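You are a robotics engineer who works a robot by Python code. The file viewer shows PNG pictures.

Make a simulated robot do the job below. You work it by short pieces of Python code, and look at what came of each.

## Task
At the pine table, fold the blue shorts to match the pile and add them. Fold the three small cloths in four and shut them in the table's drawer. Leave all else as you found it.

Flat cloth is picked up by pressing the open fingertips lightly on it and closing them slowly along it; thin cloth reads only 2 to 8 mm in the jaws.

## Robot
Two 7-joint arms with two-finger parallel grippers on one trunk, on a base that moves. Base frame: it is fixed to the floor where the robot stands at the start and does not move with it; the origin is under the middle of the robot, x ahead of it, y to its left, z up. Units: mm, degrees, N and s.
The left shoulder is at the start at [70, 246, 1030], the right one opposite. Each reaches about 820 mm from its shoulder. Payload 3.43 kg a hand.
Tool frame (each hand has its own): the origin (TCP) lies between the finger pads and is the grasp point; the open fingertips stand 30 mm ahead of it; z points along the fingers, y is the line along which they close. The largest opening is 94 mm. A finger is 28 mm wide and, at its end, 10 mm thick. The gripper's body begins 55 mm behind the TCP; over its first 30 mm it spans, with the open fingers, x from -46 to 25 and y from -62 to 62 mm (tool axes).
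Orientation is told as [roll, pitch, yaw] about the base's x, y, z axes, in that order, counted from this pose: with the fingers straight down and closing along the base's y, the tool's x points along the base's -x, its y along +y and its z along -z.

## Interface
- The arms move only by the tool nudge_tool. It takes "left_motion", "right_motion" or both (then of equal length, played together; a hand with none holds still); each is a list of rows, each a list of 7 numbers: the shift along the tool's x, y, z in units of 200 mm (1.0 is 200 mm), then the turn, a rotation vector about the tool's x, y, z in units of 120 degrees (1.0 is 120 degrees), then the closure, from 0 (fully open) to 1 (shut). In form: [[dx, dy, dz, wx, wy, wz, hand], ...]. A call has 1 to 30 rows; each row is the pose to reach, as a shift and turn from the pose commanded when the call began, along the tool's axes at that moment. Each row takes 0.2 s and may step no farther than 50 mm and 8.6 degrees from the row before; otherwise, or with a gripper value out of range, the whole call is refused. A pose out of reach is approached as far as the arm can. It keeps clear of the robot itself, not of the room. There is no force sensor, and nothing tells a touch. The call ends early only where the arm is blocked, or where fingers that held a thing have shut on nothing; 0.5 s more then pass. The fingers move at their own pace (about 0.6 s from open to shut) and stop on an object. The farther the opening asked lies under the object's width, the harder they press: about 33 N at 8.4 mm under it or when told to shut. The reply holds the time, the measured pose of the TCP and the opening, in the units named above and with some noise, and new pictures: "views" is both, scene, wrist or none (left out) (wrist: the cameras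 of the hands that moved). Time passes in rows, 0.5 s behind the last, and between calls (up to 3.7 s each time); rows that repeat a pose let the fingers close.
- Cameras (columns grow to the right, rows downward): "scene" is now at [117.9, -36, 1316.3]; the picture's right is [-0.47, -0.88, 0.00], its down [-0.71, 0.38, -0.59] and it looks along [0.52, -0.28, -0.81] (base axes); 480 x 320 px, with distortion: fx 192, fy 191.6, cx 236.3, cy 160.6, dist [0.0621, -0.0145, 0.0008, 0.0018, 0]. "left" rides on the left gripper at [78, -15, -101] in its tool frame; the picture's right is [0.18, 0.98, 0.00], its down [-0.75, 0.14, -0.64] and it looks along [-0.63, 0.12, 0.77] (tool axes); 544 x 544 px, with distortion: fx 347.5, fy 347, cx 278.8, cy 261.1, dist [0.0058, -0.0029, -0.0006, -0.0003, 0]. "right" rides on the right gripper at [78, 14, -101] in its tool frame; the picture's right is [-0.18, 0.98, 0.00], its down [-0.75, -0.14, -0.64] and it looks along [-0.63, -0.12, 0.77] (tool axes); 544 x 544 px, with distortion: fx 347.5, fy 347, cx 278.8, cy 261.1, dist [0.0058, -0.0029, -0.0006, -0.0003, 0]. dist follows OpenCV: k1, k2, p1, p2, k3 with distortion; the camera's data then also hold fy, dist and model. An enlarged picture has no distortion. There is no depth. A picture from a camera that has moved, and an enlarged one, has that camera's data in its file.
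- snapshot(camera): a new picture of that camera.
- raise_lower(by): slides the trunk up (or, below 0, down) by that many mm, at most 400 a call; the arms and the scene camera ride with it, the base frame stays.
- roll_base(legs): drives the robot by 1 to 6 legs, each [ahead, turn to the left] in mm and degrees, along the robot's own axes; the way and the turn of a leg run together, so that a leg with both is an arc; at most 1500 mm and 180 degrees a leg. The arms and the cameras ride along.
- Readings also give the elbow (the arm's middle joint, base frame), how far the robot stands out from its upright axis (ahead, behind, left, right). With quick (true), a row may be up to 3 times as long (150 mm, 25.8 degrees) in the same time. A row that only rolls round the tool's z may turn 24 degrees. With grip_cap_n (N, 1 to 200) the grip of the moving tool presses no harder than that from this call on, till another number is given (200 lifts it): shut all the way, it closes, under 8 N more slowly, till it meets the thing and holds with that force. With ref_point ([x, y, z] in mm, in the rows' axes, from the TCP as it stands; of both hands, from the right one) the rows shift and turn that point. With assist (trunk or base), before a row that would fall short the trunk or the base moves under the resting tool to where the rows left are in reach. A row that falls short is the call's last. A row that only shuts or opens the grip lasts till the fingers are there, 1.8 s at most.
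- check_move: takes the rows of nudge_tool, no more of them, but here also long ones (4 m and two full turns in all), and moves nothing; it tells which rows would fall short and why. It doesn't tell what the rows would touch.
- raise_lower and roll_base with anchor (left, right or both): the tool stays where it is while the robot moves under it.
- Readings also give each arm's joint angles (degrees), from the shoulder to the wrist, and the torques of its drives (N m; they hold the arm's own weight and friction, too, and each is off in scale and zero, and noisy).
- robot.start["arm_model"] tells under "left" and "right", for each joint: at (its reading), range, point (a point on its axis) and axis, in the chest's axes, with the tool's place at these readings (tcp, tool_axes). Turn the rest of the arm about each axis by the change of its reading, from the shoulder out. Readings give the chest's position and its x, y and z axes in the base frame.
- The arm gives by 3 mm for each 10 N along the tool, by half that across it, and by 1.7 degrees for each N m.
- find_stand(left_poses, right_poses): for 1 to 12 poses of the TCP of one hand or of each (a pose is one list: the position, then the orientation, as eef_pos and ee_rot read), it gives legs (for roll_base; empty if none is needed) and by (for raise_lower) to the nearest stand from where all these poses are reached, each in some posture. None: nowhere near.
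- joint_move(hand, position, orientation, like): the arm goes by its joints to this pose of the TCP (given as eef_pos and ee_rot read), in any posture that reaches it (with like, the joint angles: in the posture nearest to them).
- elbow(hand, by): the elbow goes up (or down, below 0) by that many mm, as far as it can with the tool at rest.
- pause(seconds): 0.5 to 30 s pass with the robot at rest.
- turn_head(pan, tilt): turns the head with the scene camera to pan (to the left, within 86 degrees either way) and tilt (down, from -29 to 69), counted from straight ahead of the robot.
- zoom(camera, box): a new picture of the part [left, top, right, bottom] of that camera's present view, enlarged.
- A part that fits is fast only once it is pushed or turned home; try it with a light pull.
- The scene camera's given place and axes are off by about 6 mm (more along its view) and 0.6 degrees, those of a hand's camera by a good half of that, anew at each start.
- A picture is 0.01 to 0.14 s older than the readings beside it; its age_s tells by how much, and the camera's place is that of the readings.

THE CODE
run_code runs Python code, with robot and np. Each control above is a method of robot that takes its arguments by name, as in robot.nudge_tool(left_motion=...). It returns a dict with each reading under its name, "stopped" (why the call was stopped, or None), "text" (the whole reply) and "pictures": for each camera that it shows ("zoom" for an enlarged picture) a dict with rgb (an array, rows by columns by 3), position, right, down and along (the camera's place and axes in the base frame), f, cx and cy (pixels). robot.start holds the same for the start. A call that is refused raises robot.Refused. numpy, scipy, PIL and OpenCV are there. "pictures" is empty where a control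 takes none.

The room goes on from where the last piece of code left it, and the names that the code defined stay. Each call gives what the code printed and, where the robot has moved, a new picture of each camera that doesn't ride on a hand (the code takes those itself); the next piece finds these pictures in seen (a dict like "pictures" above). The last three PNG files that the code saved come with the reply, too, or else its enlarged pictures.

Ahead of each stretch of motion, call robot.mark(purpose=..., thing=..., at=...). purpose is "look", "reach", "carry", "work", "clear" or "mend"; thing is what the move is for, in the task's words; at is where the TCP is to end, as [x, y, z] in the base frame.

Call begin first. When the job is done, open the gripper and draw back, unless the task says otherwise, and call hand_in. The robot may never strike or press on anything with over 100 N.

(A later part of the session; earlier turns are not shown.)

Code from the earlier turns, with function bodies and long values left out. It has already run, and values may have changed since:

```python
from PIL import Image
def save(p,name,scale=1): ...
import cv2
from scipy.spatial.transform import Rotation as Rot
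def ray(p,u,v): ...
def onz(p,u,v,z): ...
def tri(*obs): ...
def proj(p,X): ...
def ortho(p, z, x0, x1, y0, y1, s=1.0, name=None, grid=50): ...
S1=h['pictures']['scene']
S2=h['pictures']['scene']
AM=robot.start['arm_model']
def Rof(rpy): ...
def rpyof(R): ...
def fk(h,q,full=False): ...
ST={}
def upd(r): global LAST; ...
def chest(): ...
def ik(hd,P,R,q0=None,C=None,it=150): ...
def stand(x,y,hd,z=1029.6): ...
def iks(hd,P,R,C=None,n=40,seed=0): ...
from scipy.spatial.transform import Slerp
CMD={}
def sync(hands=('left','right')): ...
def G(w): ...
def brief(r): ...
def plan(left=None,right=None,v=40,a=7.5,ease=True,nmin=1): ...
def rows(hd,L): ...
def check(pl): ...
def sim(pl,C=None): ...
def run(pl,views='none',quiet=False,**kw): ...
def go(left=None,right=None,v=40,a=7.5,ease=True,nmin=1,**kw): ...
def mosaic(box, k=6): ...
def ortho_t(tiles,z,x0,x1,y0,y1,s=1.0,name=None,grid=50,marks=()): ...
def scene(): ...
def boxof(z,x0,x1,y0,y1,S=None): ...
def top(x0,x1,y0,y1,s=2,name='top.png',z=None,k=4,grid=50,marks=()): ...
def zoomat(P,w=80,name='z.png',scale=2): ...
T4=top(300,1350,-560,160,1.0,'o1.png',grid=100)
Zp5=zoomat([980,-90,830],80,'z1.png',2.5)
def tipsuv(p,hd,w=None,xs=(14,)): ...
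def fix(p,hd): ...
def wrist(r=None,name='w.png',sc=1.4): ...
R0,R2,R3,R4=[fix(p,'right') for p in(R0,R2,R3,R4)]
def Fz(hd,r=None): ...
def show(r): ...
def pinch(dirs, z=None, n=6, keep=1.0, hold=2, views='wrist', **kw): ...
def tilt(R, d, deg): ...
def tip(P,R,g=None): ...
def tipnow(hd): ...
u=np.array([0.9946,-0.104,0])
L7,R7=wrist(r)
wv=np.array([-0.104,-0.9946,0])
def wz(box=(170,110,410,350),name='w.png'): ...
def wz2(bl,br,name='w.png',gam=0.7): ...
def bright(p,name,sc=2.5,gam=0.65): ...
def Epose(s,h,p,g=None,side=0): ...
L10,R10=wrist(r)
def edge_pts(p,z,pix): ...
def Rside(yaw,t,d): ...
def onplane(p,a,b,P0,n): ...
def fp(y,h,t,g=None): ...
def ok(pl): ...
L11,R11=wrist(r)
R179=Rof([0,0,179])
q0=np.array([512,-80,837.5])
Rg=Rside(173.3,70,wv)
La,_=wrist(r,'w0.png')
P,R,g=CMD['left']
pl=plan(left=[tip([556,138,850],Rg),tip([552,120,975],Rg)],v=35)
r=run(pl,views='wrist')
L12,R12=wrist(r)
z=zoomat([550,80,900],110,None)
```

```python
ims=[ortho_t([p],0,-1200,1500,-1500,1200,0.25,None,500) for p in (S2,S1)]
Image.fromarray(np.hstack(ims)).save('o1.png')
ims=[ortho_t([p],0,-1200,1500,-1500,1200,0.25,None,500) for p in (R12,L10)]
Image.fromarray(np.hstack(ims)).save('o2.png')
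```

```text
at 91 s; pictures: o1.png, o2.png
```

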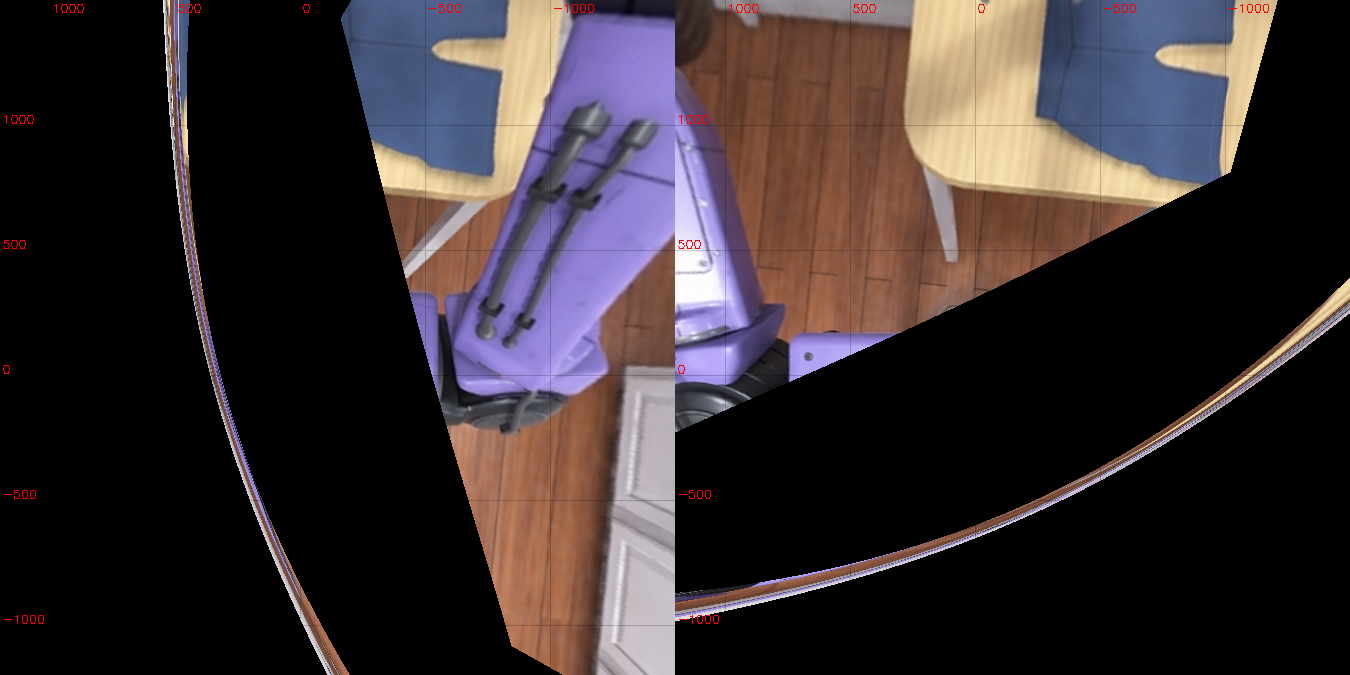

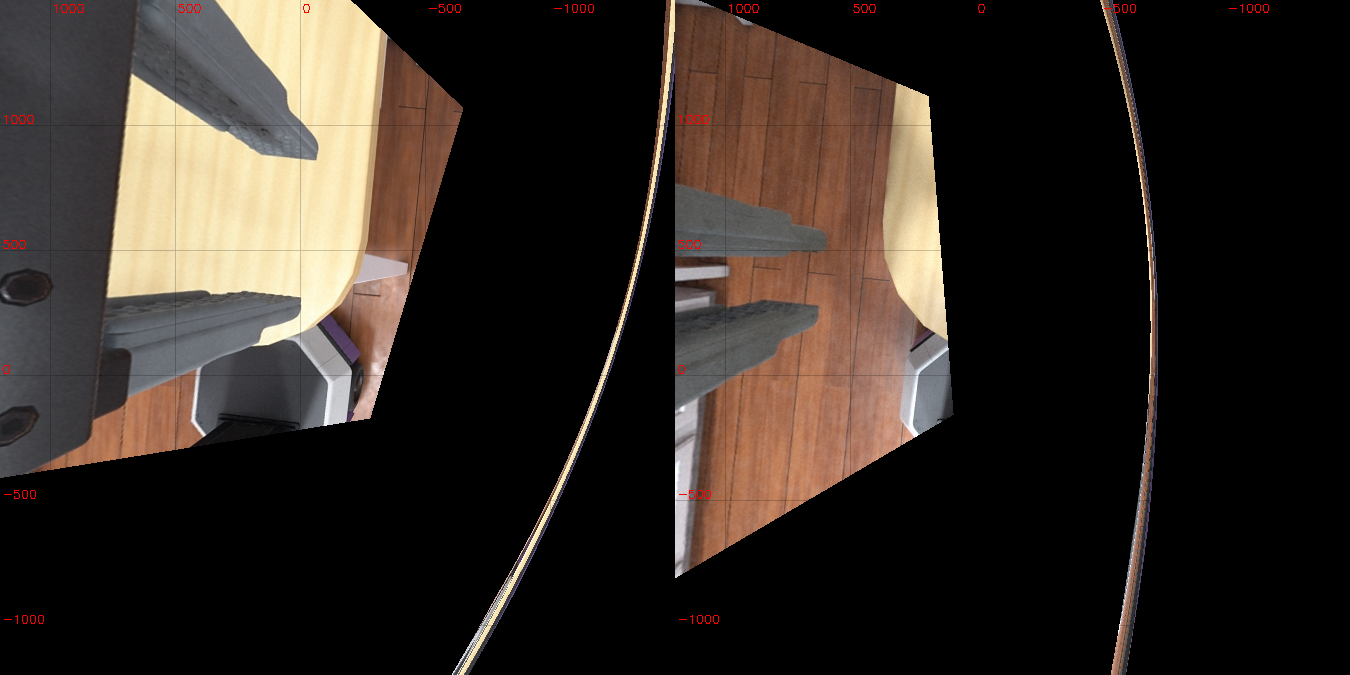

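```python
def Rf(t,yaw=84): return tilt(Rof([0,0,yaw]),u,t)
pl=plan(right=[([345,-440,915],Rf(25),G(66)),([270,-330,820],Rf(58),None),([255,-200,748],Rf(82),None)],v=45,a=8)
sim(pl);c=check(pl)
for P,R,g in pl['right']: print((P+30*R[:,2]).round(),end=' ')
```

```text
right end q [ 122.  146.  -29.  130. -125.   54. -170.] worst 178.0 elbow [-196. -539.  931.] [  91. -374. 1103.]
12 rows: right hand would fall short: row 5, 6, 7, 8, 9, 10, 11, 12 (row 5: joint 4 at its end (1 is at the shoulder); short by 19.0 mm and 5.0 degrees; another posture of the arm reaches the last pose; with assist the robot looks for a place from which the rows are in reach)
[ 425. -441.  908.] [ 398. -441.  903.] [ 373. -441.  895.] [ 353. -441.  885.] [ 335. -427.  870.] [ 318. -401.  849.] [ 304. -367.  826.] [ 296. -334.  805.] [ 291. -301.  787.] [ 287. -265.  769.] [ 285. -224.  752.] [ 285. -203.  744.]
at 91 s; pictures: scene
```

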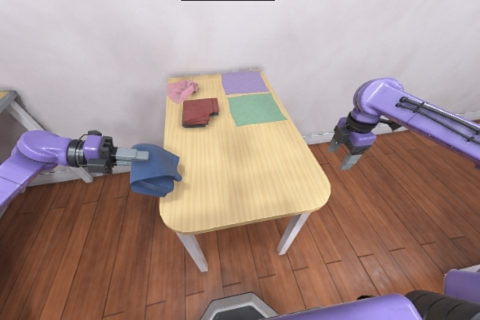

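```python
robot.mark(purpose='reach',thing="the table's drawer",at=[245,-190,748])
h=upd(robot.roll_base(legs=[[-200,0]]));brief(h);sync()
pl=plan(right=[([238,-320,850],Rf(40),G(66)),([240,-190,746],Rf(84),None)],v=45,a=8)
sim(pl);ok(pl)
r=run(pl,views='wrist');sync();L13,R13=wrist(r)
save(R13,'r.png',1.8)
```

```text
t 93.2 stop None
 left [353.4, 172.4, 985.3] [69.8, 0.8, 174.1] w 10.9 q [58, 65, 125, 94, 120, 81, -8] el [72.0, 499.0, 1023.0]
 right [240.3, -415.8, 940.0] [0.0, 0.1, 84.1] w 65.8 q [109, 76, 76, 104, -47, -114, -26] el [-81.0, -508.0, 1111.0]
 base [-185.2, 26.1, -6.7] chest z 1085.8
right end q [  90.   14.   21.  117. -143. -133.  114.] worst 50.7 elbow [-137. -516. 1057.] [ 129. -317. 1123.]
t 99.3 stop None
 left [354.2, 172.6, 984.5] [69.8, 0.7, 174.1] w 10.9 q [58, 65, 125, 94, 120, 81, -8] el [72.0, 499.0, 1022.0]
 right [240.2, -189.7, 745.4] [-83.9, 0.1, 84.2] w 65.8 q [97, -14, 7, 117, -34, 132, -138] el [143.0, -187.0, 1088.0]
 base [-185.3, 26.1, -6.7] chest z 1085.0
right joints allow a turn about the tool's z of: [350.0, -40.0]
at 100 s; pictures: scene, w.png, r.png
```

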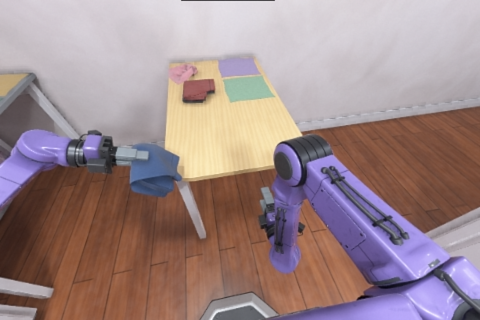

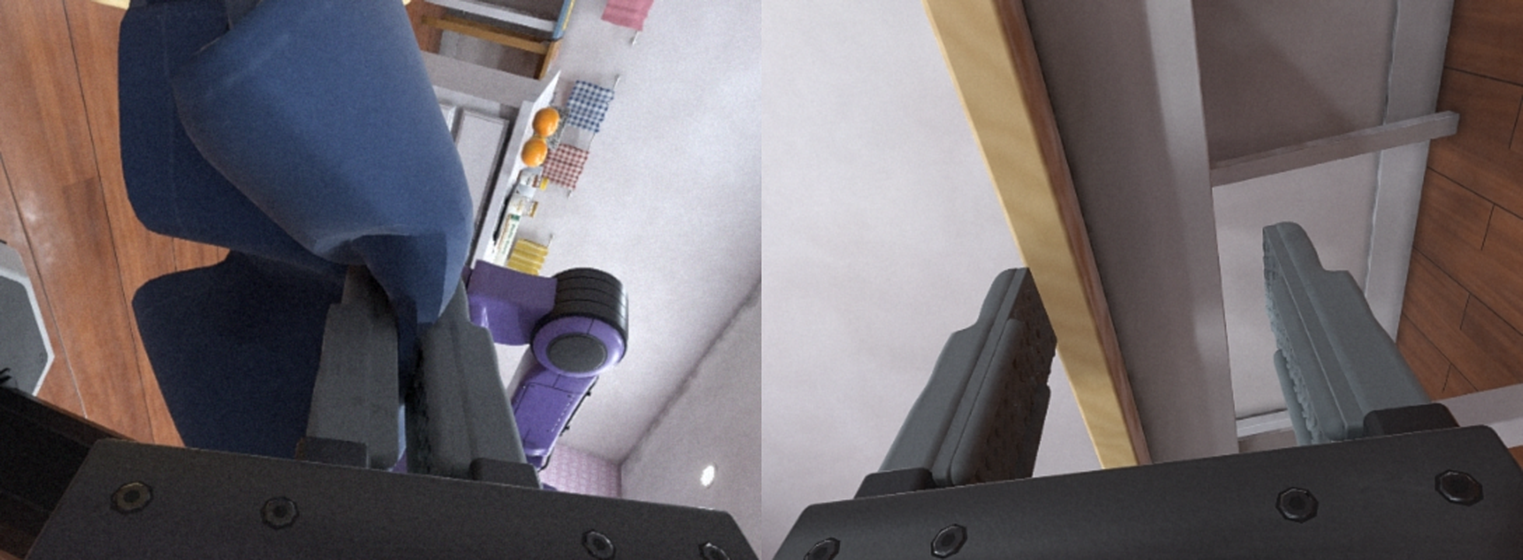

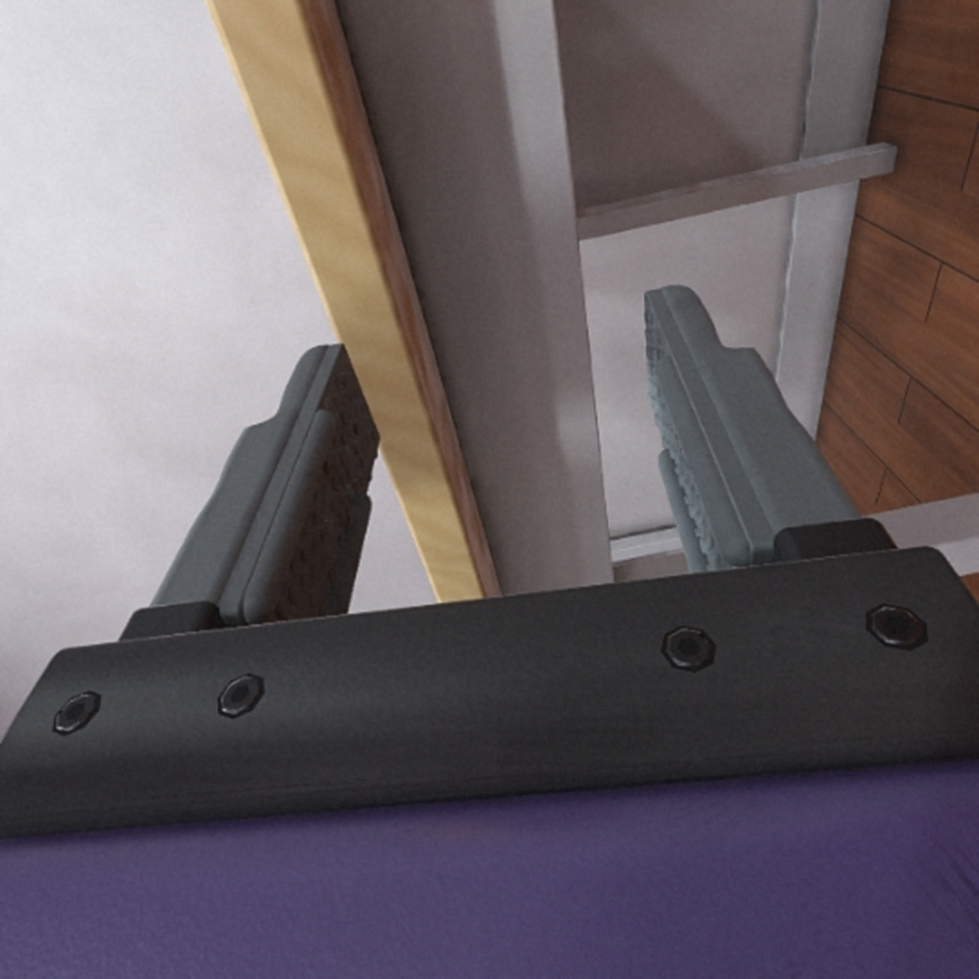

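```python
im=Image.fromarray(R12['rgb'][60:200,0:330]).resize((1320,560),Image.LANCZOS);im.save('z1.png')
for a,b in[(88,134),(2,151)]:
    print([onz(R12,a,b,zz).round() for zz in(775,740,700)])
print('edge',onz(R12,88,140,802).round(),onz(R12,5,161,802).round(),onz(R12,260,102,802).round())
print('far leg',onz(R13,893/1.8,158/1.8,0).round())
z=robot.zoom(camera='scene',box=[150,40,330,250])['pictures']['zoom'];bright(z,'z2.png',2.5,0.8)
im=Image.fromarray(L11['rgb']);
im=(255*(La['rgb']/255.)**0.7).astype(np.uint8);Image.fromarray(im).resize((900,900)).save('z3.png')
print([onplane(La,a,b,[503,112,0],[0.104,0.9946,0]).round() for a,b in[(150,0),(200,0)]])
```

```text
[array([ 584., -465.,  775.]), array([ 606., -459.,  740.]), array([ 631., -451.,  700.])]
[array([ 657., -473.,  775.]), array([ 688., -468.,  740.]), array([ 724., -461.,  700.])]
edge [ 570. -467.  802.] [ 636. -471.  802.] [ 448. -456.  802.]
far leg [1282.   32.    0.]
[array([611., 101., 717.]), array([615., 100., 742.])]
at 100 s; pictures: z1.png, z2.png, z3.png
```

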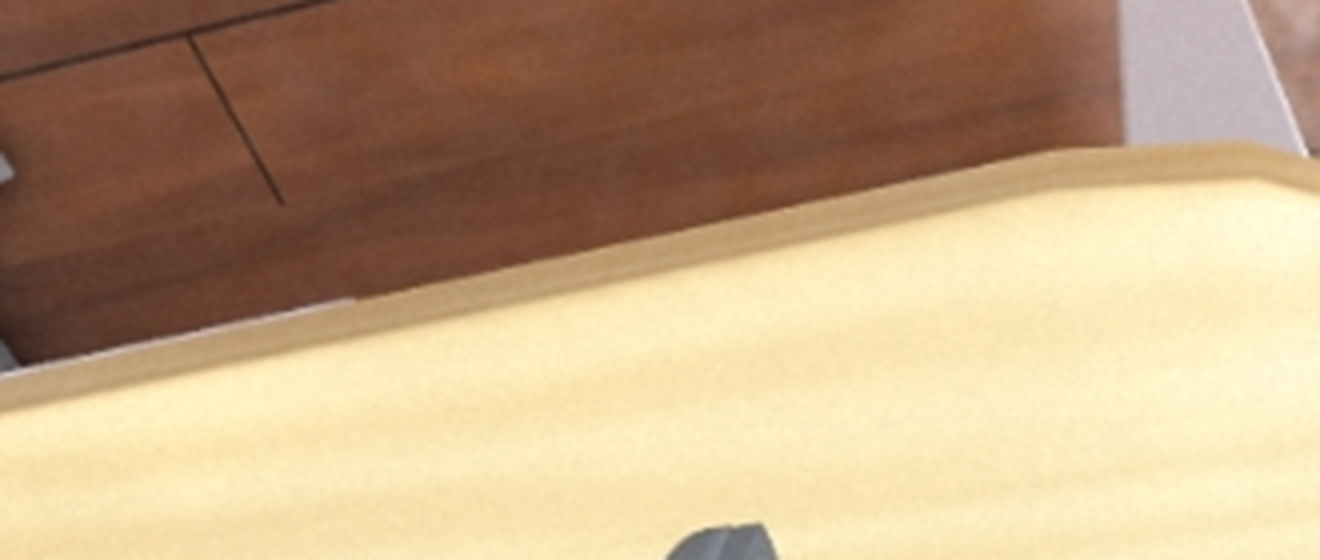

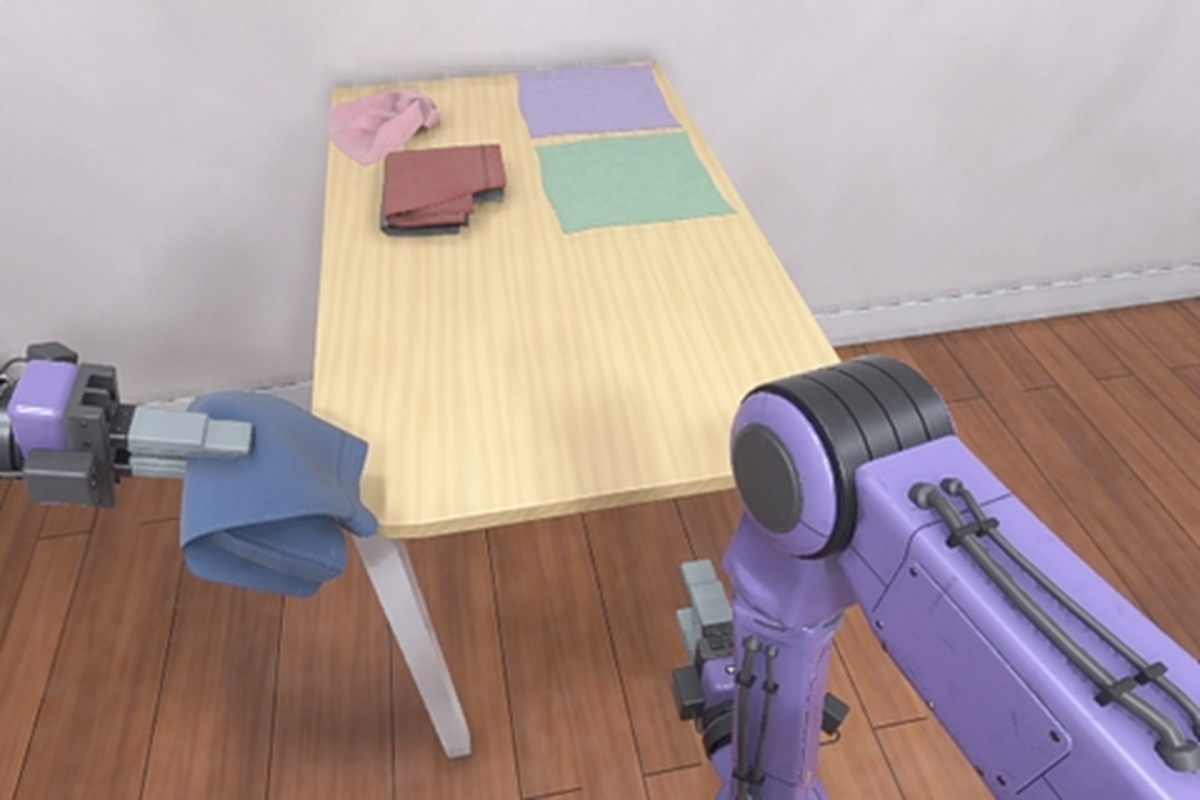

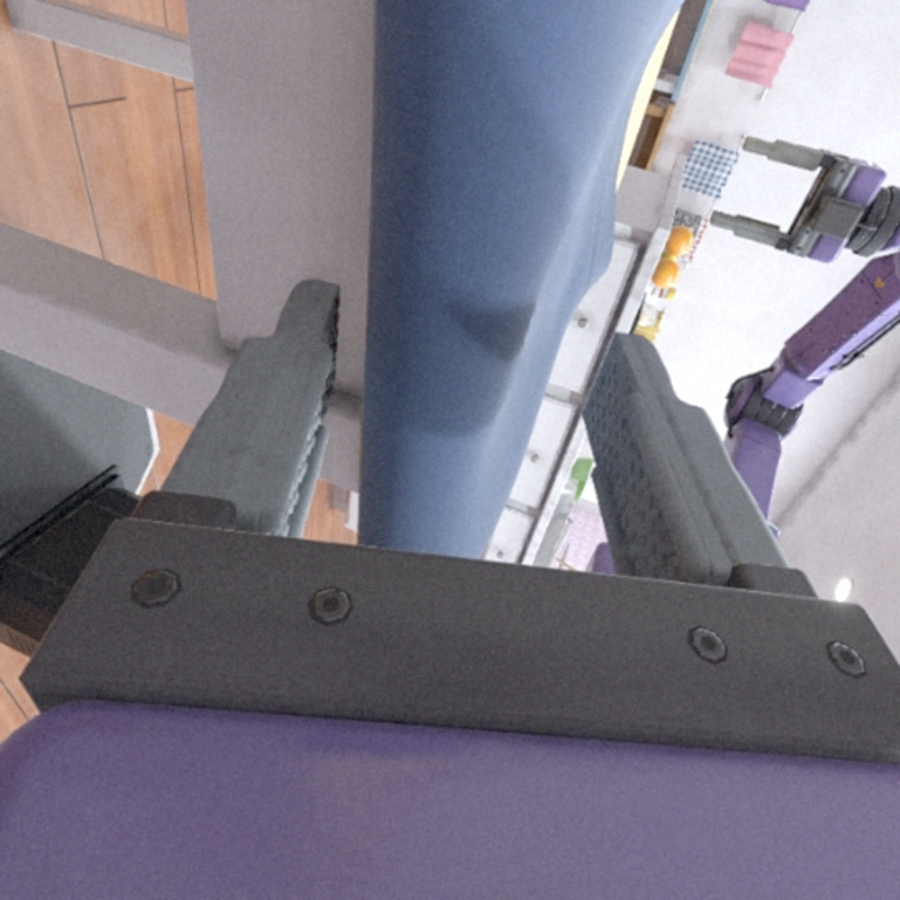

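```python
from scipy.optimize import least_squares
R7f=fix(R7,'right')
true={'A':np.array([481.7,-67.6,809]),'C':onz(R3,(1253-816)/1.5,172/1.5,807),'D':onz(R4,(1043-761.6)/1.4,204/1.4,807),'J':np.array([597.5,-127.4,805]),
      'K':onz(R3,(924-816)/1.5,447/1.5,806),'G1':onz(R7f,(1011-761.6)/1.4,386/1.4,803),'G2':onz(R7f,(814-761.6)/1.4,0,803),'H':onz(R7f,(1372-761.6)/1.4,89/1.4,807)}
seen4={'A':(475,-78),'C':(368,-361),'D':(762,-400),'J':(585,-136),'K':(574,-263),'G1':(793,-224),'G2':(772,-467),'H':(537,-375)}
for k in true: print(k,true[k].round(1),seen4[k])
Zc=zoomat(tipnow('left'),80,None);Zr=zoomat(tipnow('right'),80,None)
ims=[]
for hd,z in(('left',Zc),('right',Zr)):
    P=np.array(ST[hd+'_eef_pos']);R=Rof(ST[hd+'_ee_rot']);w=ST[hd+'_gripper_width'];im=cv2.resize(z['rgb'],None,fx=2,fy=2,interpolation=cv2.INTER_CUBIC)
    for a,b in proj(z,[P+R@np.array([x,s*(w/2+k),30]) for x in(14,-14) for s in(-1,1) for k in(0,)]): cv2.drawMarker(im,(int(2*a+.5),int(2*b+.5)),(255,0,0),cv2.MARKER_CROSS,8,1)
    ims.append(im[120:520,230:730])
Image.fromarray(np.hstack(ims)).resize((1600,640),Image.LANCZOS).save('z1.png')
```

```text
A [481.7 -67.6 809. ] (475, -78)
C [ 370.6 -354.3  807. ] (368, -361)
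D [ 775.5 -390.3  807. ] (762, -400)
J [ 597.5 -127.4  805. ] (585, -136)
K [ 576.1 -262.3  806. ] (574, -263)
G1 [ 811.2 -218.   803. ] (793, -224)
G2 [ 790.8 -467.8  803. ] (772, -467)
H [ 547.5 -371.2  807. ] (537, -375)
at 100 s; pictures: z1.png
```

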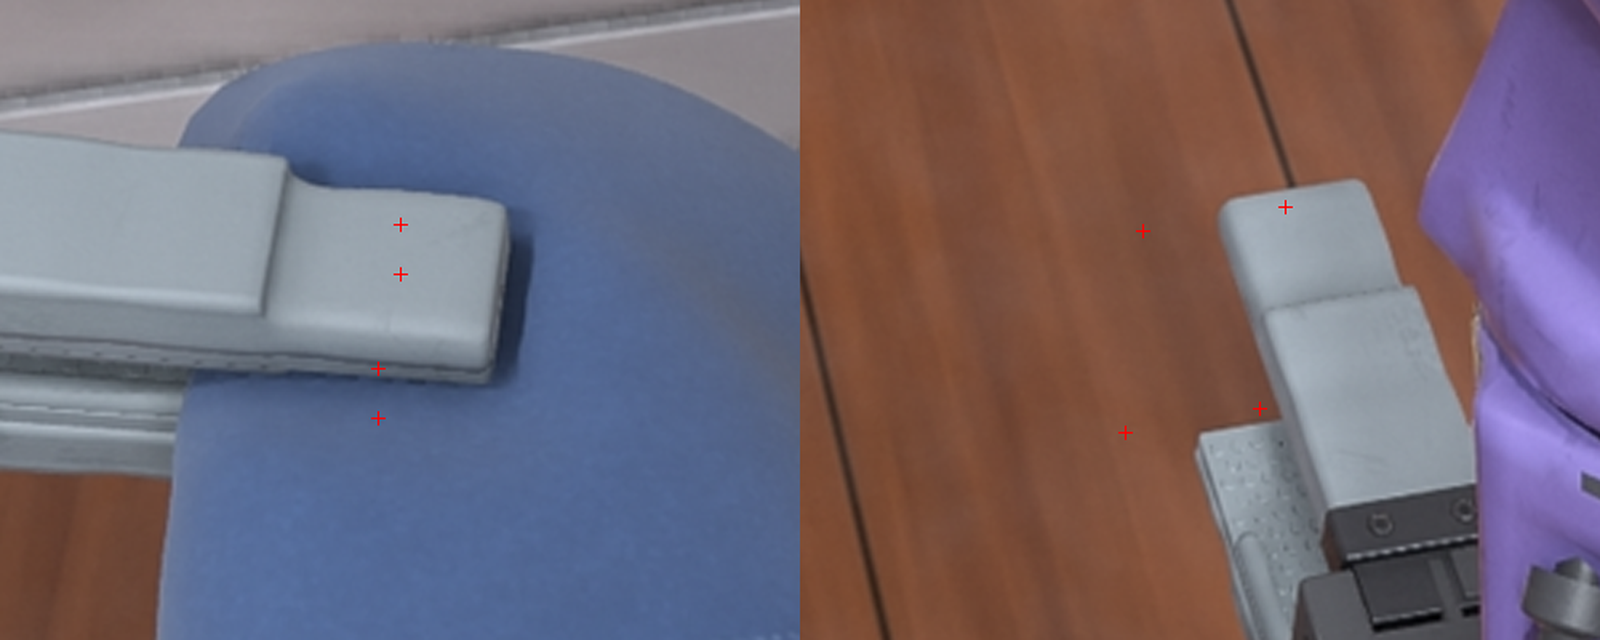

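```python
def cal(p,x=None):
    x=XC if x is None else x
    if p.get('cal'): return p
    B=np.array([p['right'],p['down'],p['along']]).T
    B2=B@Rot.from_rotvec(np.radians(x[3:6])).as_matrix()
    q=dict(p);q['position']=np.array(p['position'])+B@x[:3];q['right'],q['down'],q['along']=B2.T;q['cal']=True;return q
obs=[]
for k in true:
    X=np.array([*seen4[k],812.]);p=min(T4,key=lambda t:np.linalg.norm(proj(t,X)[0]-[240,160]));obs.append((p,proj(p,X)[0],true[k],2.5))
def tipc(hd,x,s): return np.array(ST[hd+'_eef_pos'])+Rof(ST[hd+'_ee_rot'])@np.array([x,s*ST[hd+'_gripper_width']/2,30])
def near(z,hd,uv0):
    c=[tipc(hd,x,s) for x in(14,-14) for s in(-1,1)];return min(c,key=lambda X:np.linalg.norm(proj(z,X)[0]-uv0))
def cv_(a,b): return np.array([(a/1.6+230)/2-.25,(b/1.6+120)/2-.25])
obs.append((Zc,cv_(490,381),near(Zc,'left',cv_(378,369)),1.5))
obs.append((Zr,cv_(1199-800,434),near(Zr,'right',cv_(1125-800,433)),1.5))
def res(x):
    o=[]
    for p,uv,X,sg in obs:
        q=cal(p,x);O,d=ray(q,*uv);e=(X-O)-d*((X-O)@d);o+=list(e/sg)
    return np.r_[o,x[:3]/np.array([6,6,9]),x[3:]/0.6]
sol=least_squares(res,np.zeros(6));XC=sol.x;print(XC.round(2));print((sol.fun[:-6].reshape(-1,3)*np.array([o[3] for o in obs])[:,None]).round(1))
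_mos=mosaic
def mosaic(box,k=6): return [cal(t) for t in _mos(box,k)]
def scene(): return cal(robot.snapshot(camera='scene')['pictures']['scene'])
_za=zoomat
def zoomat(P,w=80,name='z.png',scale=2): return cal(_za(P,w,name,scale))
Zp6=zoomat([980,-90,830],80,'z1.png',2.5);Zp5c=cal(Zp5)
print(Zp6['position'],Zp5c['position'])
```

```text
[-5.04  1.19 -8.98  0.32 -0.54  0.1 ]
[[ 1.8 -0.7  0.8]
 [-1.1  0.5 -0.5]
 [ 1.2  3.6 -1. ]
 [ 2.1 -1.1  1.5]
 [-6.  -7.  -1. ]
 [-0.2 -1.8  0.3]
 [ 0.5 -1.4  1.4]
 [ 2.2 -1.1  1.8]
 [-0.4  0.5 -0.2]
 [ 0.2  3.1 -0.8]]
[ -63.45000568    5.45965886 1383.40126234] [ 216.86045012  -28.13323954 1426.50137297]
at 100 s; pictures: z1.png
```

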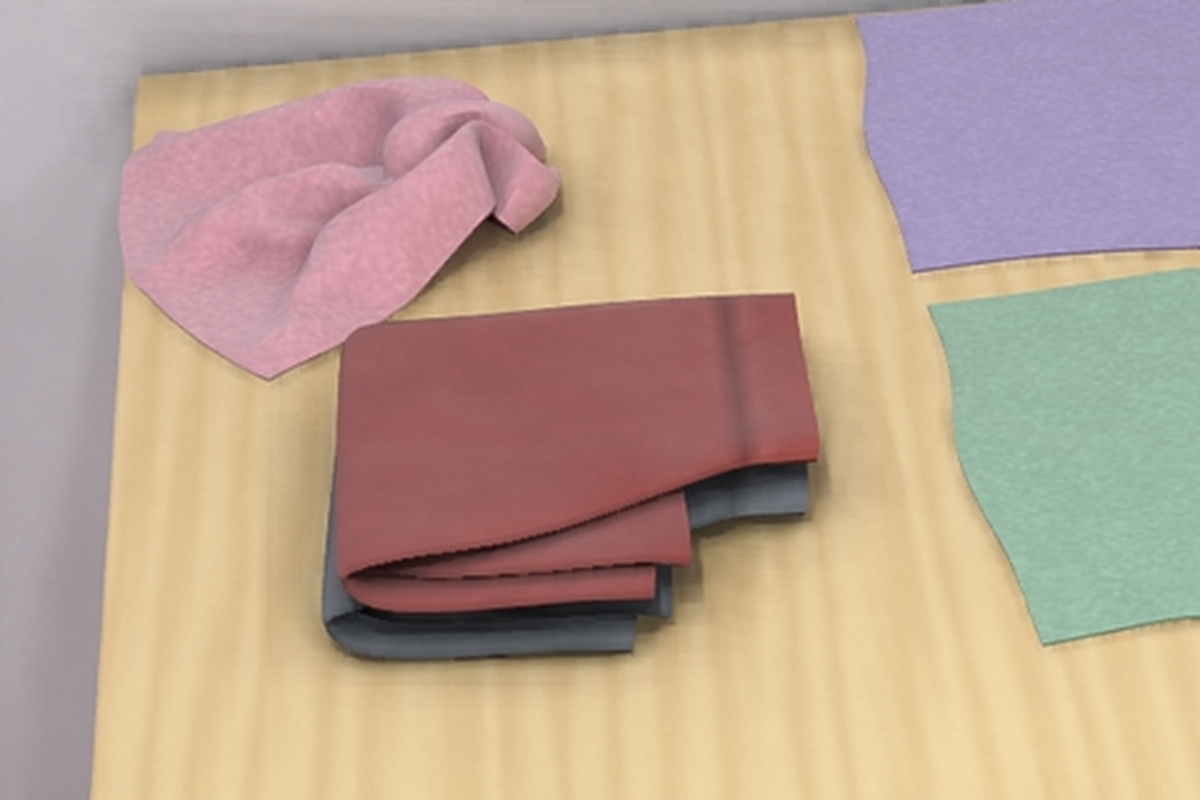

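```python
def c25(a,b): return (a/2.5-0.3,b/2.5-0.3)
pairs={'waist far':((865,274),(795,293)),'waist near':((902,506),(817,460)),'fold near':((355,685),(343,578)),'hem up':((757,657),(691,563)),'hem low':((717,705),(655,598)),'grey hem':((692,757),(634,651)),'grey waist':((888,566),(807,513)),
       'P1':((264,371),(271,379)),'P2':((138,28),(157,131)),'P4':((545,168),(516,234)),'green':((1016,267),(930,305)),'lilac':((997,220),(914,271))}
for k,(a,b) in pairs.items(): print(k,tri((Zp5c,*c25(*a)),(Zp6,*c25(*b))))
print('fold far',onz(Zp6,*c25(345,335),850).round())
S=scene();z=zoomat([442,92,0],80,None);zz=zoomat([60,0,250],160,None)
Image.fromarray(np.hstack([z['rgb'],zz['rgb']])).resize((1536,512),Image.LANCZOS).save('z2.png');Zleg=z;Zbase=zz
print('right leg',onz(R12,(1152-761.6)/1.4,27/1.4,0).round(),onz(R12,(1172-761.6)/1.4,23/1.4,0).round())
```

```text
waist far (array([1034.9, -176.3,  830.3]), [0.4, 0.4])
waist near (array([ 919.9, -159.9,  824.7]), [0.3, 0.3])
fold near (array([882.3,  16.1, 830.4]), [0.2, 0.2])
hem up (array([ 864.4, -101.8,  825.3]), [0.2, 0.2])
hem low (array([850. , -86.2, 822.9]), [0.1, 0.1])
grey hem (array([850.4, -76.3, 803.5]), [0.0, 0.0])
grey waist (array([ 909.2, -152.1,  810.7]), [0.0, 0.0])
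P1 (array([1071.8,   28. ,  808.6]), [0.5, 0.5])
P2 (array([1301.3,   53.9,  810.8]), [0.2, 0.2])
P4 (array([1164.1,  -83.1,  808. ]), [0.2, 0.2])
green (array([1055.2, -234.4,  806.8]), [0.3, 0.3])
lilac (array([1083.5, -234.8,  807.6]), [0.1, 0.1])
fold far [1014.   -4.  850.]
right leg [ 443. -427.    0.] [ 408. -422.    0.]
at 100 s; pictures: z2.png
```

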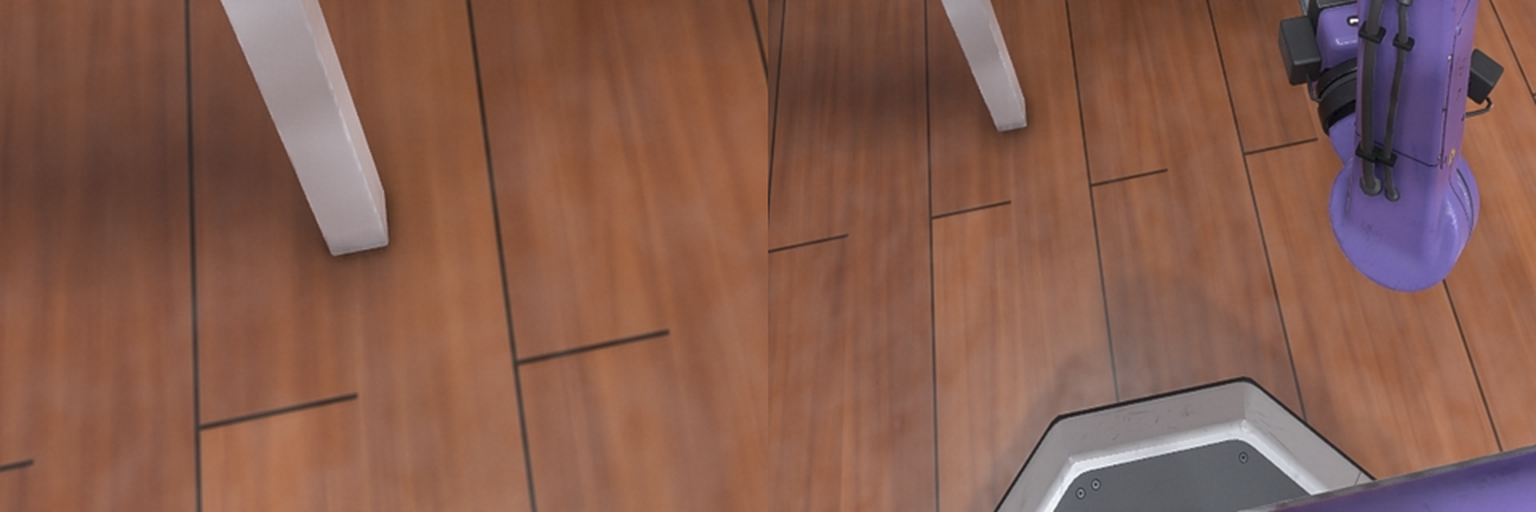

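```python
print('left leg',onz(Zleg,332/1.6,255/1.6,0).round(),onz(Zleg,388/1.6,245/1.6,0).round())
bx,by,bh=ST['robot x, y, heading']
def rel(P): return (Rot.from_euler('z',-bh,degrees=True).apply(np.array(P)-[bx,by,0])).round()
for zz in(50,150,250): print(zz,[rel(onz(Zbase,(a-768)/1.6,b/1.6,zz))[:2] for a,b in[(1058,416),(1245,378),(997,510),(1373,478)]])
for st in[(162,-89,-57),(190,-120,-60),(200,-135,-66)]:
    C=stand(*st,1085);q=np.array(ST['left_joint angles']);print(st,'legs',np.hypot(st[0]-466,st[1]-78).round(),np.hypot(st[0]-412,st[1]+388).round())
    seq=[tip([552,120,975],Rside(174,70,wv)),tip([700,60,975],Rside(174,70,wv)),tip([850,-50,975],Rside(174,70,wv)),tip([958,-110,960],Rside(173,70,wv)),tip([963,-70,900],Rside(173,70,wv)),tip([969,-23,845],Rside(173,70,wv)),tip([975,40,850],Rside(173,70,wv)),tip([1030,40,870],Rside(173,30,wv)),tip([1085,30,803],Rside(173,0,wv))]
    for P,R,g in seq:
        q,e,pts=ik('left',P,R,q,C,it=100);print('  ',P.round(),q.round(),round(e,1),pts[3].round())
```

```text
left leg [456. 127.   0.] [451.  87.   0.]
50 [array([266., 116.]), array([ 265., -107.]), array([193., 191.]), array([ 148., -229.])]
150 [array([256., 107.]), array([ 255., -100.]), array([187., 176.]), array([ 147., -212.])]
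250 [array([245.,  98.]), array([244., -92.]), array([182., 161.]), array([ 145., -195.])]
(162, -89, -57) legs 347.0 390.0
   [555. 148. 985.] [  -5.  141.   56.  117.  156.  140. -152.] 0.0 [ 578.   95. 1294.]
   [703.  88. 985.] [ -30.  140.   84.  107.  164.  161. -155.] 8.5 [ 637.   18. 1261.]
   [853. -22. 985.] [ -49.  142.  104.   84.  164.  164. -141.] 116.8 [ 665.  -39. 1217.]
   [961. -82. 970.] [ -65.  131.  110.   46.  164.  164. -113.] 219.4 [ 691.  -15. 1147.]
   [966. -42. 910.] [ 23.  90. 127.  40. 152. 105. -53.] 0.0 [ 663.  124. 1072.]
   [972.   5. 855.] [ 39.  71. 134.   4. 112. 130. -70.] 9.6 [ 678.   59. 1009.]
   [978.  68. 860.] [ 15.  78. 147.  12. 121. 127. -68.] 29.3 [ 665.  102. 1017.]
   [1032.   55.  896.] [ 70.  75. 146.  11.  41. 119. -55.] 22.8 [ 689.   58. 1077.]
   [1085.   30.  833.] [ 65.  66. 146.  19.  21. 104. -38.] 48.8 [ 694.   16. 1051.]
(190, -120, -60) legs 340.0 348.0
   [555. 148. 985.] [  10.  141.   41.  110.  148.  140. -152.] 0.0 [ 579.   92. 1291.]
   [703.  88. 985.] [ -12.  136.   69.  104.  164.  151. -147.] 0.3 [ 643.   27. 1274.]
   [853. -22. 985.] [ -41.  137.   96.   89.  164.  164. -145.] 82.4 [ 692.  -60. 1228.]
   [961. -82. 970.] [ -56.  128.  108.   57.  164.  164. -125.] 167.1 [ 718.  -53. 1164.]
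   [966. -42. 910.] [ -66.  118.  116.   46.  164.  164. -122.] 168.0 [ 724.  -15. 1118.]
   [972.   5. 855.] [ -5.  84. 132.  21. 156. 127. -76.] 0.1 [ 693.   72. 1030.]
   [978.  68. 860.] [ -8.  79. 144.   8. 139. 139. -82.] 22.8 [ 688.   72. 1008.]
   [1032.   55.  896.] [ 60.  83. 137.  10.  59. 121. -61.] 8.5 [ 715.   34. 1075.]
   [1085.   30.  833.] [ 73.  68. 140.   6.  22. 104. -46.] 30.2 [ 728.  -36. 1070.]
(200, -135, -66) legs 341.0 330.0
   [555. 148. 985.] [  24.  144.   27.  102.  139.  146. -154.] 0.0 [ 572.   81. 1281.]
   [703.  88. 985.] [   7.  136.   52.   99.  158.  150. -144.] 0.0 [ 637.   28. 1272.]
   [853. -22. 985.] [ -29.  130.   83.   88.  164.  164. -145.] 55.4 [ 704.  -70. 1231.]
   [961. -82. 970.] [ -45.  121.   98.   59.  164.  164. -129.] 137.1 [ 731.  -72. 1170.]
   [966. -42. 910.] [ -54.  108.  105.   46.  164.  164. -126.] 144.5 [ 735.  -32. 1115.]
   [972.   5. 855.] [-29.  79. 139.  10. 162. 143. -89.] 1.0 [ 702.   31. 1007.]
   [978.  68. 860.] [-48.  76. 145.   9. 157. 145. -90.] 89.5 [ 686.   59. 1008.]
   [1032.   55.  896.] [ -8.  91.  96.   6. 160. 122. -70.] 42.1 [ 719.   19. 1062.]
   [1085.   30.  833.] [ 49.  80. 143.  10.  45. 100. -45.] 16.1 [ 738.  -46. 1058.]
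at 100 s; pictures: none, as the robot has not moved
```

```python
def trace(hd,keys,C,q=None,step=30,show=True):
    q=np.array(ST[hd+'_joint angles'] if q is None else q,float);rg=np.array(AM[hd]['range']);prev=keys[0];out=[]
    for k in keys:
        n=int(max(np.linalg.norm(k[0]-prev[0])/step,np.degrees(Rot.from_matrix(prev[1].T@k[1]).magnitude())/6))+1;worst=0;els=[]
        sl=Slerp([0,1],Rot.from_matrix([prev[1],k[1]]))
        for f in np.linspace(0,1,n+1)[1:]:
            q,e,pts=ik(hd,prev[0]+(k[0]-prev[0])*f,sl(f).as_matrix(),q,C,it=40);worst=max(worst,e);els.append(pts[3])
        if show: print('  ',k[0].round(),q.round().astype(int),'err',round(worst,1),'el',pts[3].round(),'xmax',round(np.max(els,0)[0]))
        prev=k
    return q
for st,zc in[((215,-128,-62),1050),((222,-128,-72),1050)]:
    C=stand(*st,zc);print(st,'legs',np.hypot(st[0]-451,st[1]-87).round(),np.hypot(st[0]-412,st[1]+385).round())
    for t in(40,):
        seq=[tip([830,-100,975],Rside(173,t,wv)),tip([958,-130,960],Rside(173,t,wv)),tip([963,-70,900],Rside(173,t,wv)),tip([969,-23,845],Rside(173,t+5,wv)),tip([975,25,870],Rside(173,t,wv)),tip([1040,30,860],Rside(173,15,wv)),tip([1095,27,803],tilt(Rof([0,0,173]),u,10))]
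        trace('left',seq,C,q=[70,80,110,70,90,90,0])
```

```text
(215, -128, -62) legs 319.0 324.0
   [832. -81. 998.] [ 80 140 107 110 108  94  -3] err 0.0 el [ 553.  200. 1094.] xmax 553
   [ 960. -111.  983.] [ 73 116 111  79 104  98 -11] err 0.0 el [ 663.  136. 1090.] xmax 663
   [965. -51. 923.] [ 75 119  98  75 109  95 -22] err 0.0 el [ 651.  148. 1083.] xmax 658
   [971.  -2. 866.] [ 80 117  83  64 117  97 -38] err 0.0 el [ 656.  146. 1064.] xmax 656
   [977.  44. 893.] [ 74 117  90  57 111 105 -43] err 0.0 el [ 657.  143. 1079.] xmax 657
   [1041.   38.  889.] [ 55 102 113  43  84 107 -38] err 0.0 el [ 710.   81. 1079.] xmax 710
   [1090.   28.  833.] [ 55  96 110  44  78  86 -22] err 0.0 el [ 725.   58. 1059.] xmax 725
(222, -128, -72) legs 314.0 320.0
   [832. -81. 998.] [100 147 106 110  87 115  -8] err 38.0 el [ 581.  152. 1020.] xmax 581
   [ 960. -111.  983.] [103 127 101  80  76 118 -16] err 0.0 el [ 668.  100. 1021.] xmax 668
   [965. -51. 923.] [104 132  94  74  78 116 -28] err 0.0 el [ 650.  113. 1010.] xmax 660
   [971.  -2. 866.] [108 132  86  61  81 117 -42] err 0.0 el [650. 110. 996.] xmax 650
   [977.  44. 893.] [ 98 130  91  53  79 122 -50] err 0.0 el [ 659.  109. 1029.] xmax 659
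   [1041.   38.  889.] [ 85 114  95  42  68 115 -45] err 0.0 el [ 712.   55. 1061.] xmax 712
   [1090.   28.  833.] [ 95 111  82  45  64  91 -27] err 0.0 el [ 722.   40. 1040.] xmax 722
at 100 s; pictures: none, as the robot has not moved
```

```python
def W(p):
    bx,by,bh=ST['robot x, y, heading'];return Rot.from_euler('z',bh,degrees=True).apply(np.array(p,float))+[bx,by,0]
hd0=ST['robot x, y, heading'][2]
for yr in(0,90):
  for P in([430,-330,930],):
    pl=plan(right=[(W(P),Rof([0,0,hd0+yr]),None)],v=45,a=8.2);sim(pl);c=check(pl)
C=stand(208,-125,-45,1085)
Rz38=Rot.from_euler('z',-38.3,degrees=True).as_matrix()
seq=[(np.array([721,-344,985.]),Rz38@CMD['left'][1],None),tip([860,-200,990],Rside(160,50,Rot.from_euler('z',-13,degrees=True).apply(wv))),tip([958,-130,965],Rside(173,40,wv)),tip([963,-70,900],Rside(173,40,wv)),tip([969,-23,845],Rside(173,45,wv)),tip([975,25,870],Rside(173,40,wv)),tip([1040,30,860],Rside(173,15,wv)),tip([1095,27,803],tilt(Rof([0,0,173]),u,10))]
q=trace('left',seq,C)
```

```text
right end q [ 156.   64.   21.  118.   83.   89. -170.] worst 0.2 elbow [ -94. -487. 1100.] [ 145. -203. 1211.]
16 rows: every row is in reach
right end q [ 158.   -7.  -18.  118.   32.  -51. -105.] worst 0.1 elbow [ -25. -342. 1108.] [ 145. -206. 1349.]
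12 rows: every row is in reach
   [ 721. -344.  985.] [ 58  65 125  95 120  81  -8] err 0.0 el [ 702.   87. 1023.] xmax 702
   [ 867. -178. 1009.] [ 62  88 126  89 107  90  -3] err 0.0 el [ 663.  176. 1084.] xmax 698
   [ 960. -111.  988.] [ 66  83 125  71  89  99  -5] err 0.0 el [ 676.  157. 1077.] xmax 676
   [965. -51. 923.] [ 57  89 121  68 102  92 -16] err 0.0 el [ 660.  180. 1081.] xmax 670
   [971.  -2. 866.] [ 51  88 115  58 117  90 -32] err 0.0 el [ 661.  179. 1072.] xmax 661
   [977.  44. 893.] [ 54  90 117  54 105  99 -35] err 0.0 el [ 657.  184. 1080.] xmax 658
   [1041.   38.  889.] [ 78  67 115  27  54 113 -39] err 0.2 el [ 710.   82. 1068.] xmax 710
   [1090.   28.  833.] [ 76  55 116  16  47  91 -30] err 3.0 el [ 719.   27. 1051.] xmax 719
at 100 s; pictures: scene
```

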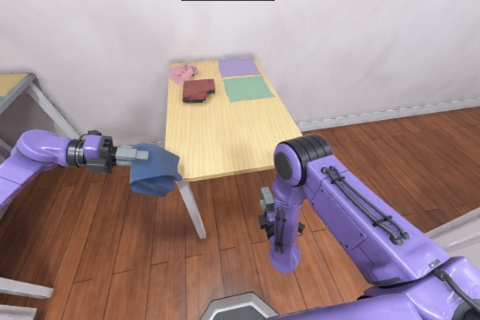

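```python
robot.mark(purpose='clear',thing="the table's drawer",at=W([430,-330,930]).round().tolist())
pl=plan(right=[(W([430,-330,930]),Rof([0,0,hd0+90]),None)],v=45,a=8.2);ok(pl)
r=run(pl,quiet=True)
robot.mark(purpose='carry',thing='the folded blue shorts',at=[971,-2,866])
h=upd(robot.roll_base(legs=[[125,0],[280,-38]]));brief(h);sync()
h=upd(robot.turn_head(pan=45,tilt=50));S5=cal(h['pictures']['scene']);save(S5,'s.png',2.5)
```

```text
t 106.6 stop None
 left [708.2, -313.2, 984.5] [69.8, 0.6, 137.2] w 10.9 q [58, 65, 125, 94, 120, 81, -8] el [679.0, 118.0, 1023.0]
 right [271.5, -641.7, 928.8] [0.1, -0.1, 46.1] w 65.8 q [158, -6, -18, 118, 32, -51, -105] el [184.0, -406.0, 1343.0]
 base [187.6, -103.9, -43.7] chest z 1085.7
at 109 s; pictures: scene, s.png
```

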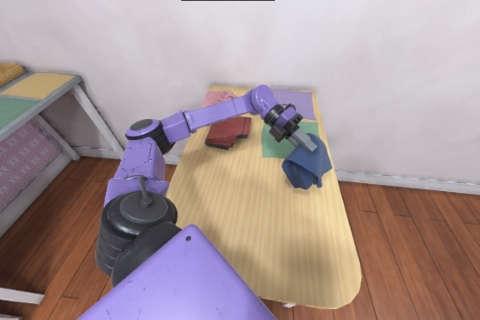

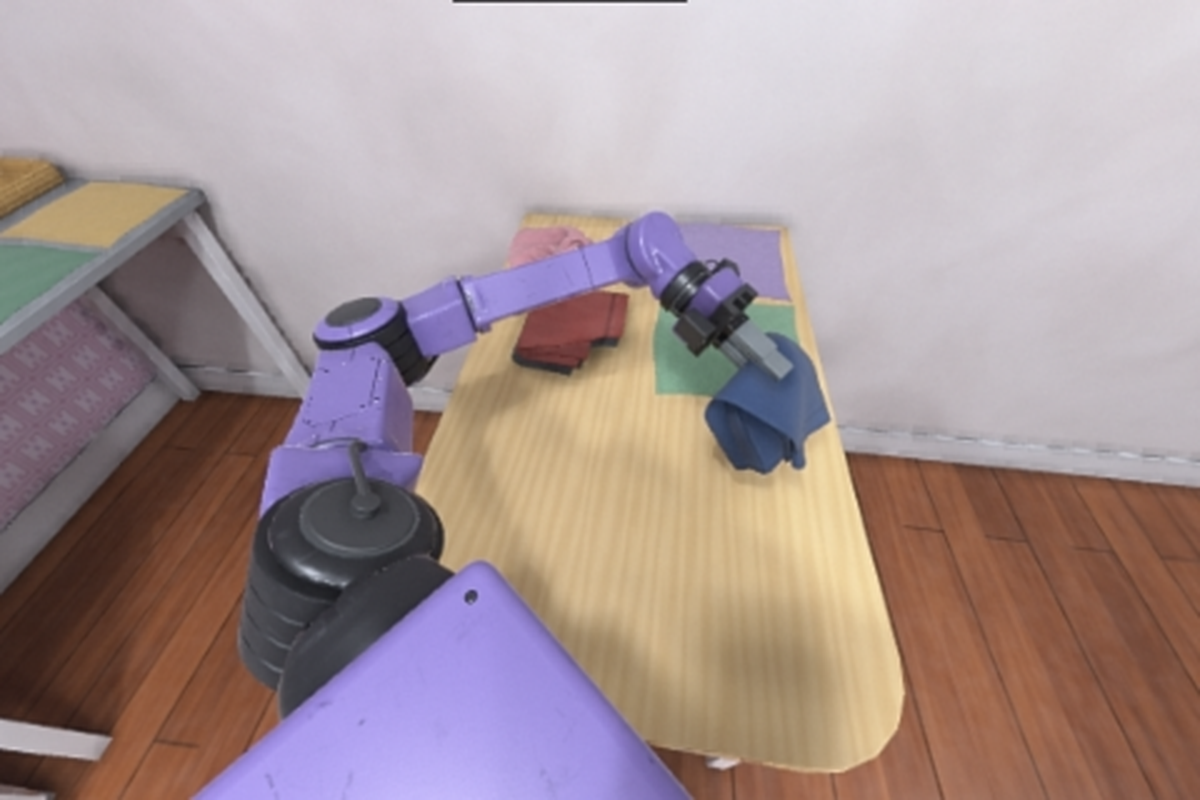

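```python
h=upd(robot.roll_base(legs=[[35,-9]]));brief(h);sync()
wp=np.array([-np.sin(np.radians(6.8)),-np.cos(np.radians(6.8)),0])
pl=plan(left=[tip([850,-230,1000],Rside(152,54,Rot.from_euler('z',-21,degrees=True).apply(wv))),tip([953,-140,985],Rside(173.2,42,wp))],v=45,a=7);sim(pl);ok(pl)
r=run(pl,views='wrist');sync();L14,R14=wrist(r)
z=zoomat([950,-100,890],80,None);bright(z,'z1.png',2.5);Z14=z
```

```text
t 110.3 stop None
 left [691.6, -416.7, 985.2] [69.8, 0.7, 128.1] w 10.9 q [58, 65, 125, 94, 120, 81, -8] el [731.0, 13.0, 1023.0]
 right [208.9, -672.2, 929.4] [0.0, 0.0, 37.1] w 65.8 q [158, -6, -18, 119, 32, -51, -105] el [159.0, -427.0, 1343.0]
 base [211.4, -125.7, -52.7] chest z 1085.8
left end q [ 56. 101. 127.  77. 106.  93.  -6.] worst 0.0 elbow [ 668.   32. 1032.] [ 729.  155. 1120.]
t 113.7 stop None
 left [955.2, -120.0, 1007.0] [42.0, 0.2, 173.3] w 10.7 q [60, 101, 124, 78, 105, 93, -6] el [670.0, 154.0, 1115.0]
 right [208.9, -672.7, 929.1] [0.0, 0.0, 37.1] w 65.8 q [158, -6, -18, 119, 32, -51, -105] el [159.0, -427.0, 1343.0]
 base [211.4, -125.7, -52.7] chest z 1085.5
left joints allow a turn about the tool's z of: [160.0, -180.0]
at 114 s; pictures: scene, w.png, z1.png
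```

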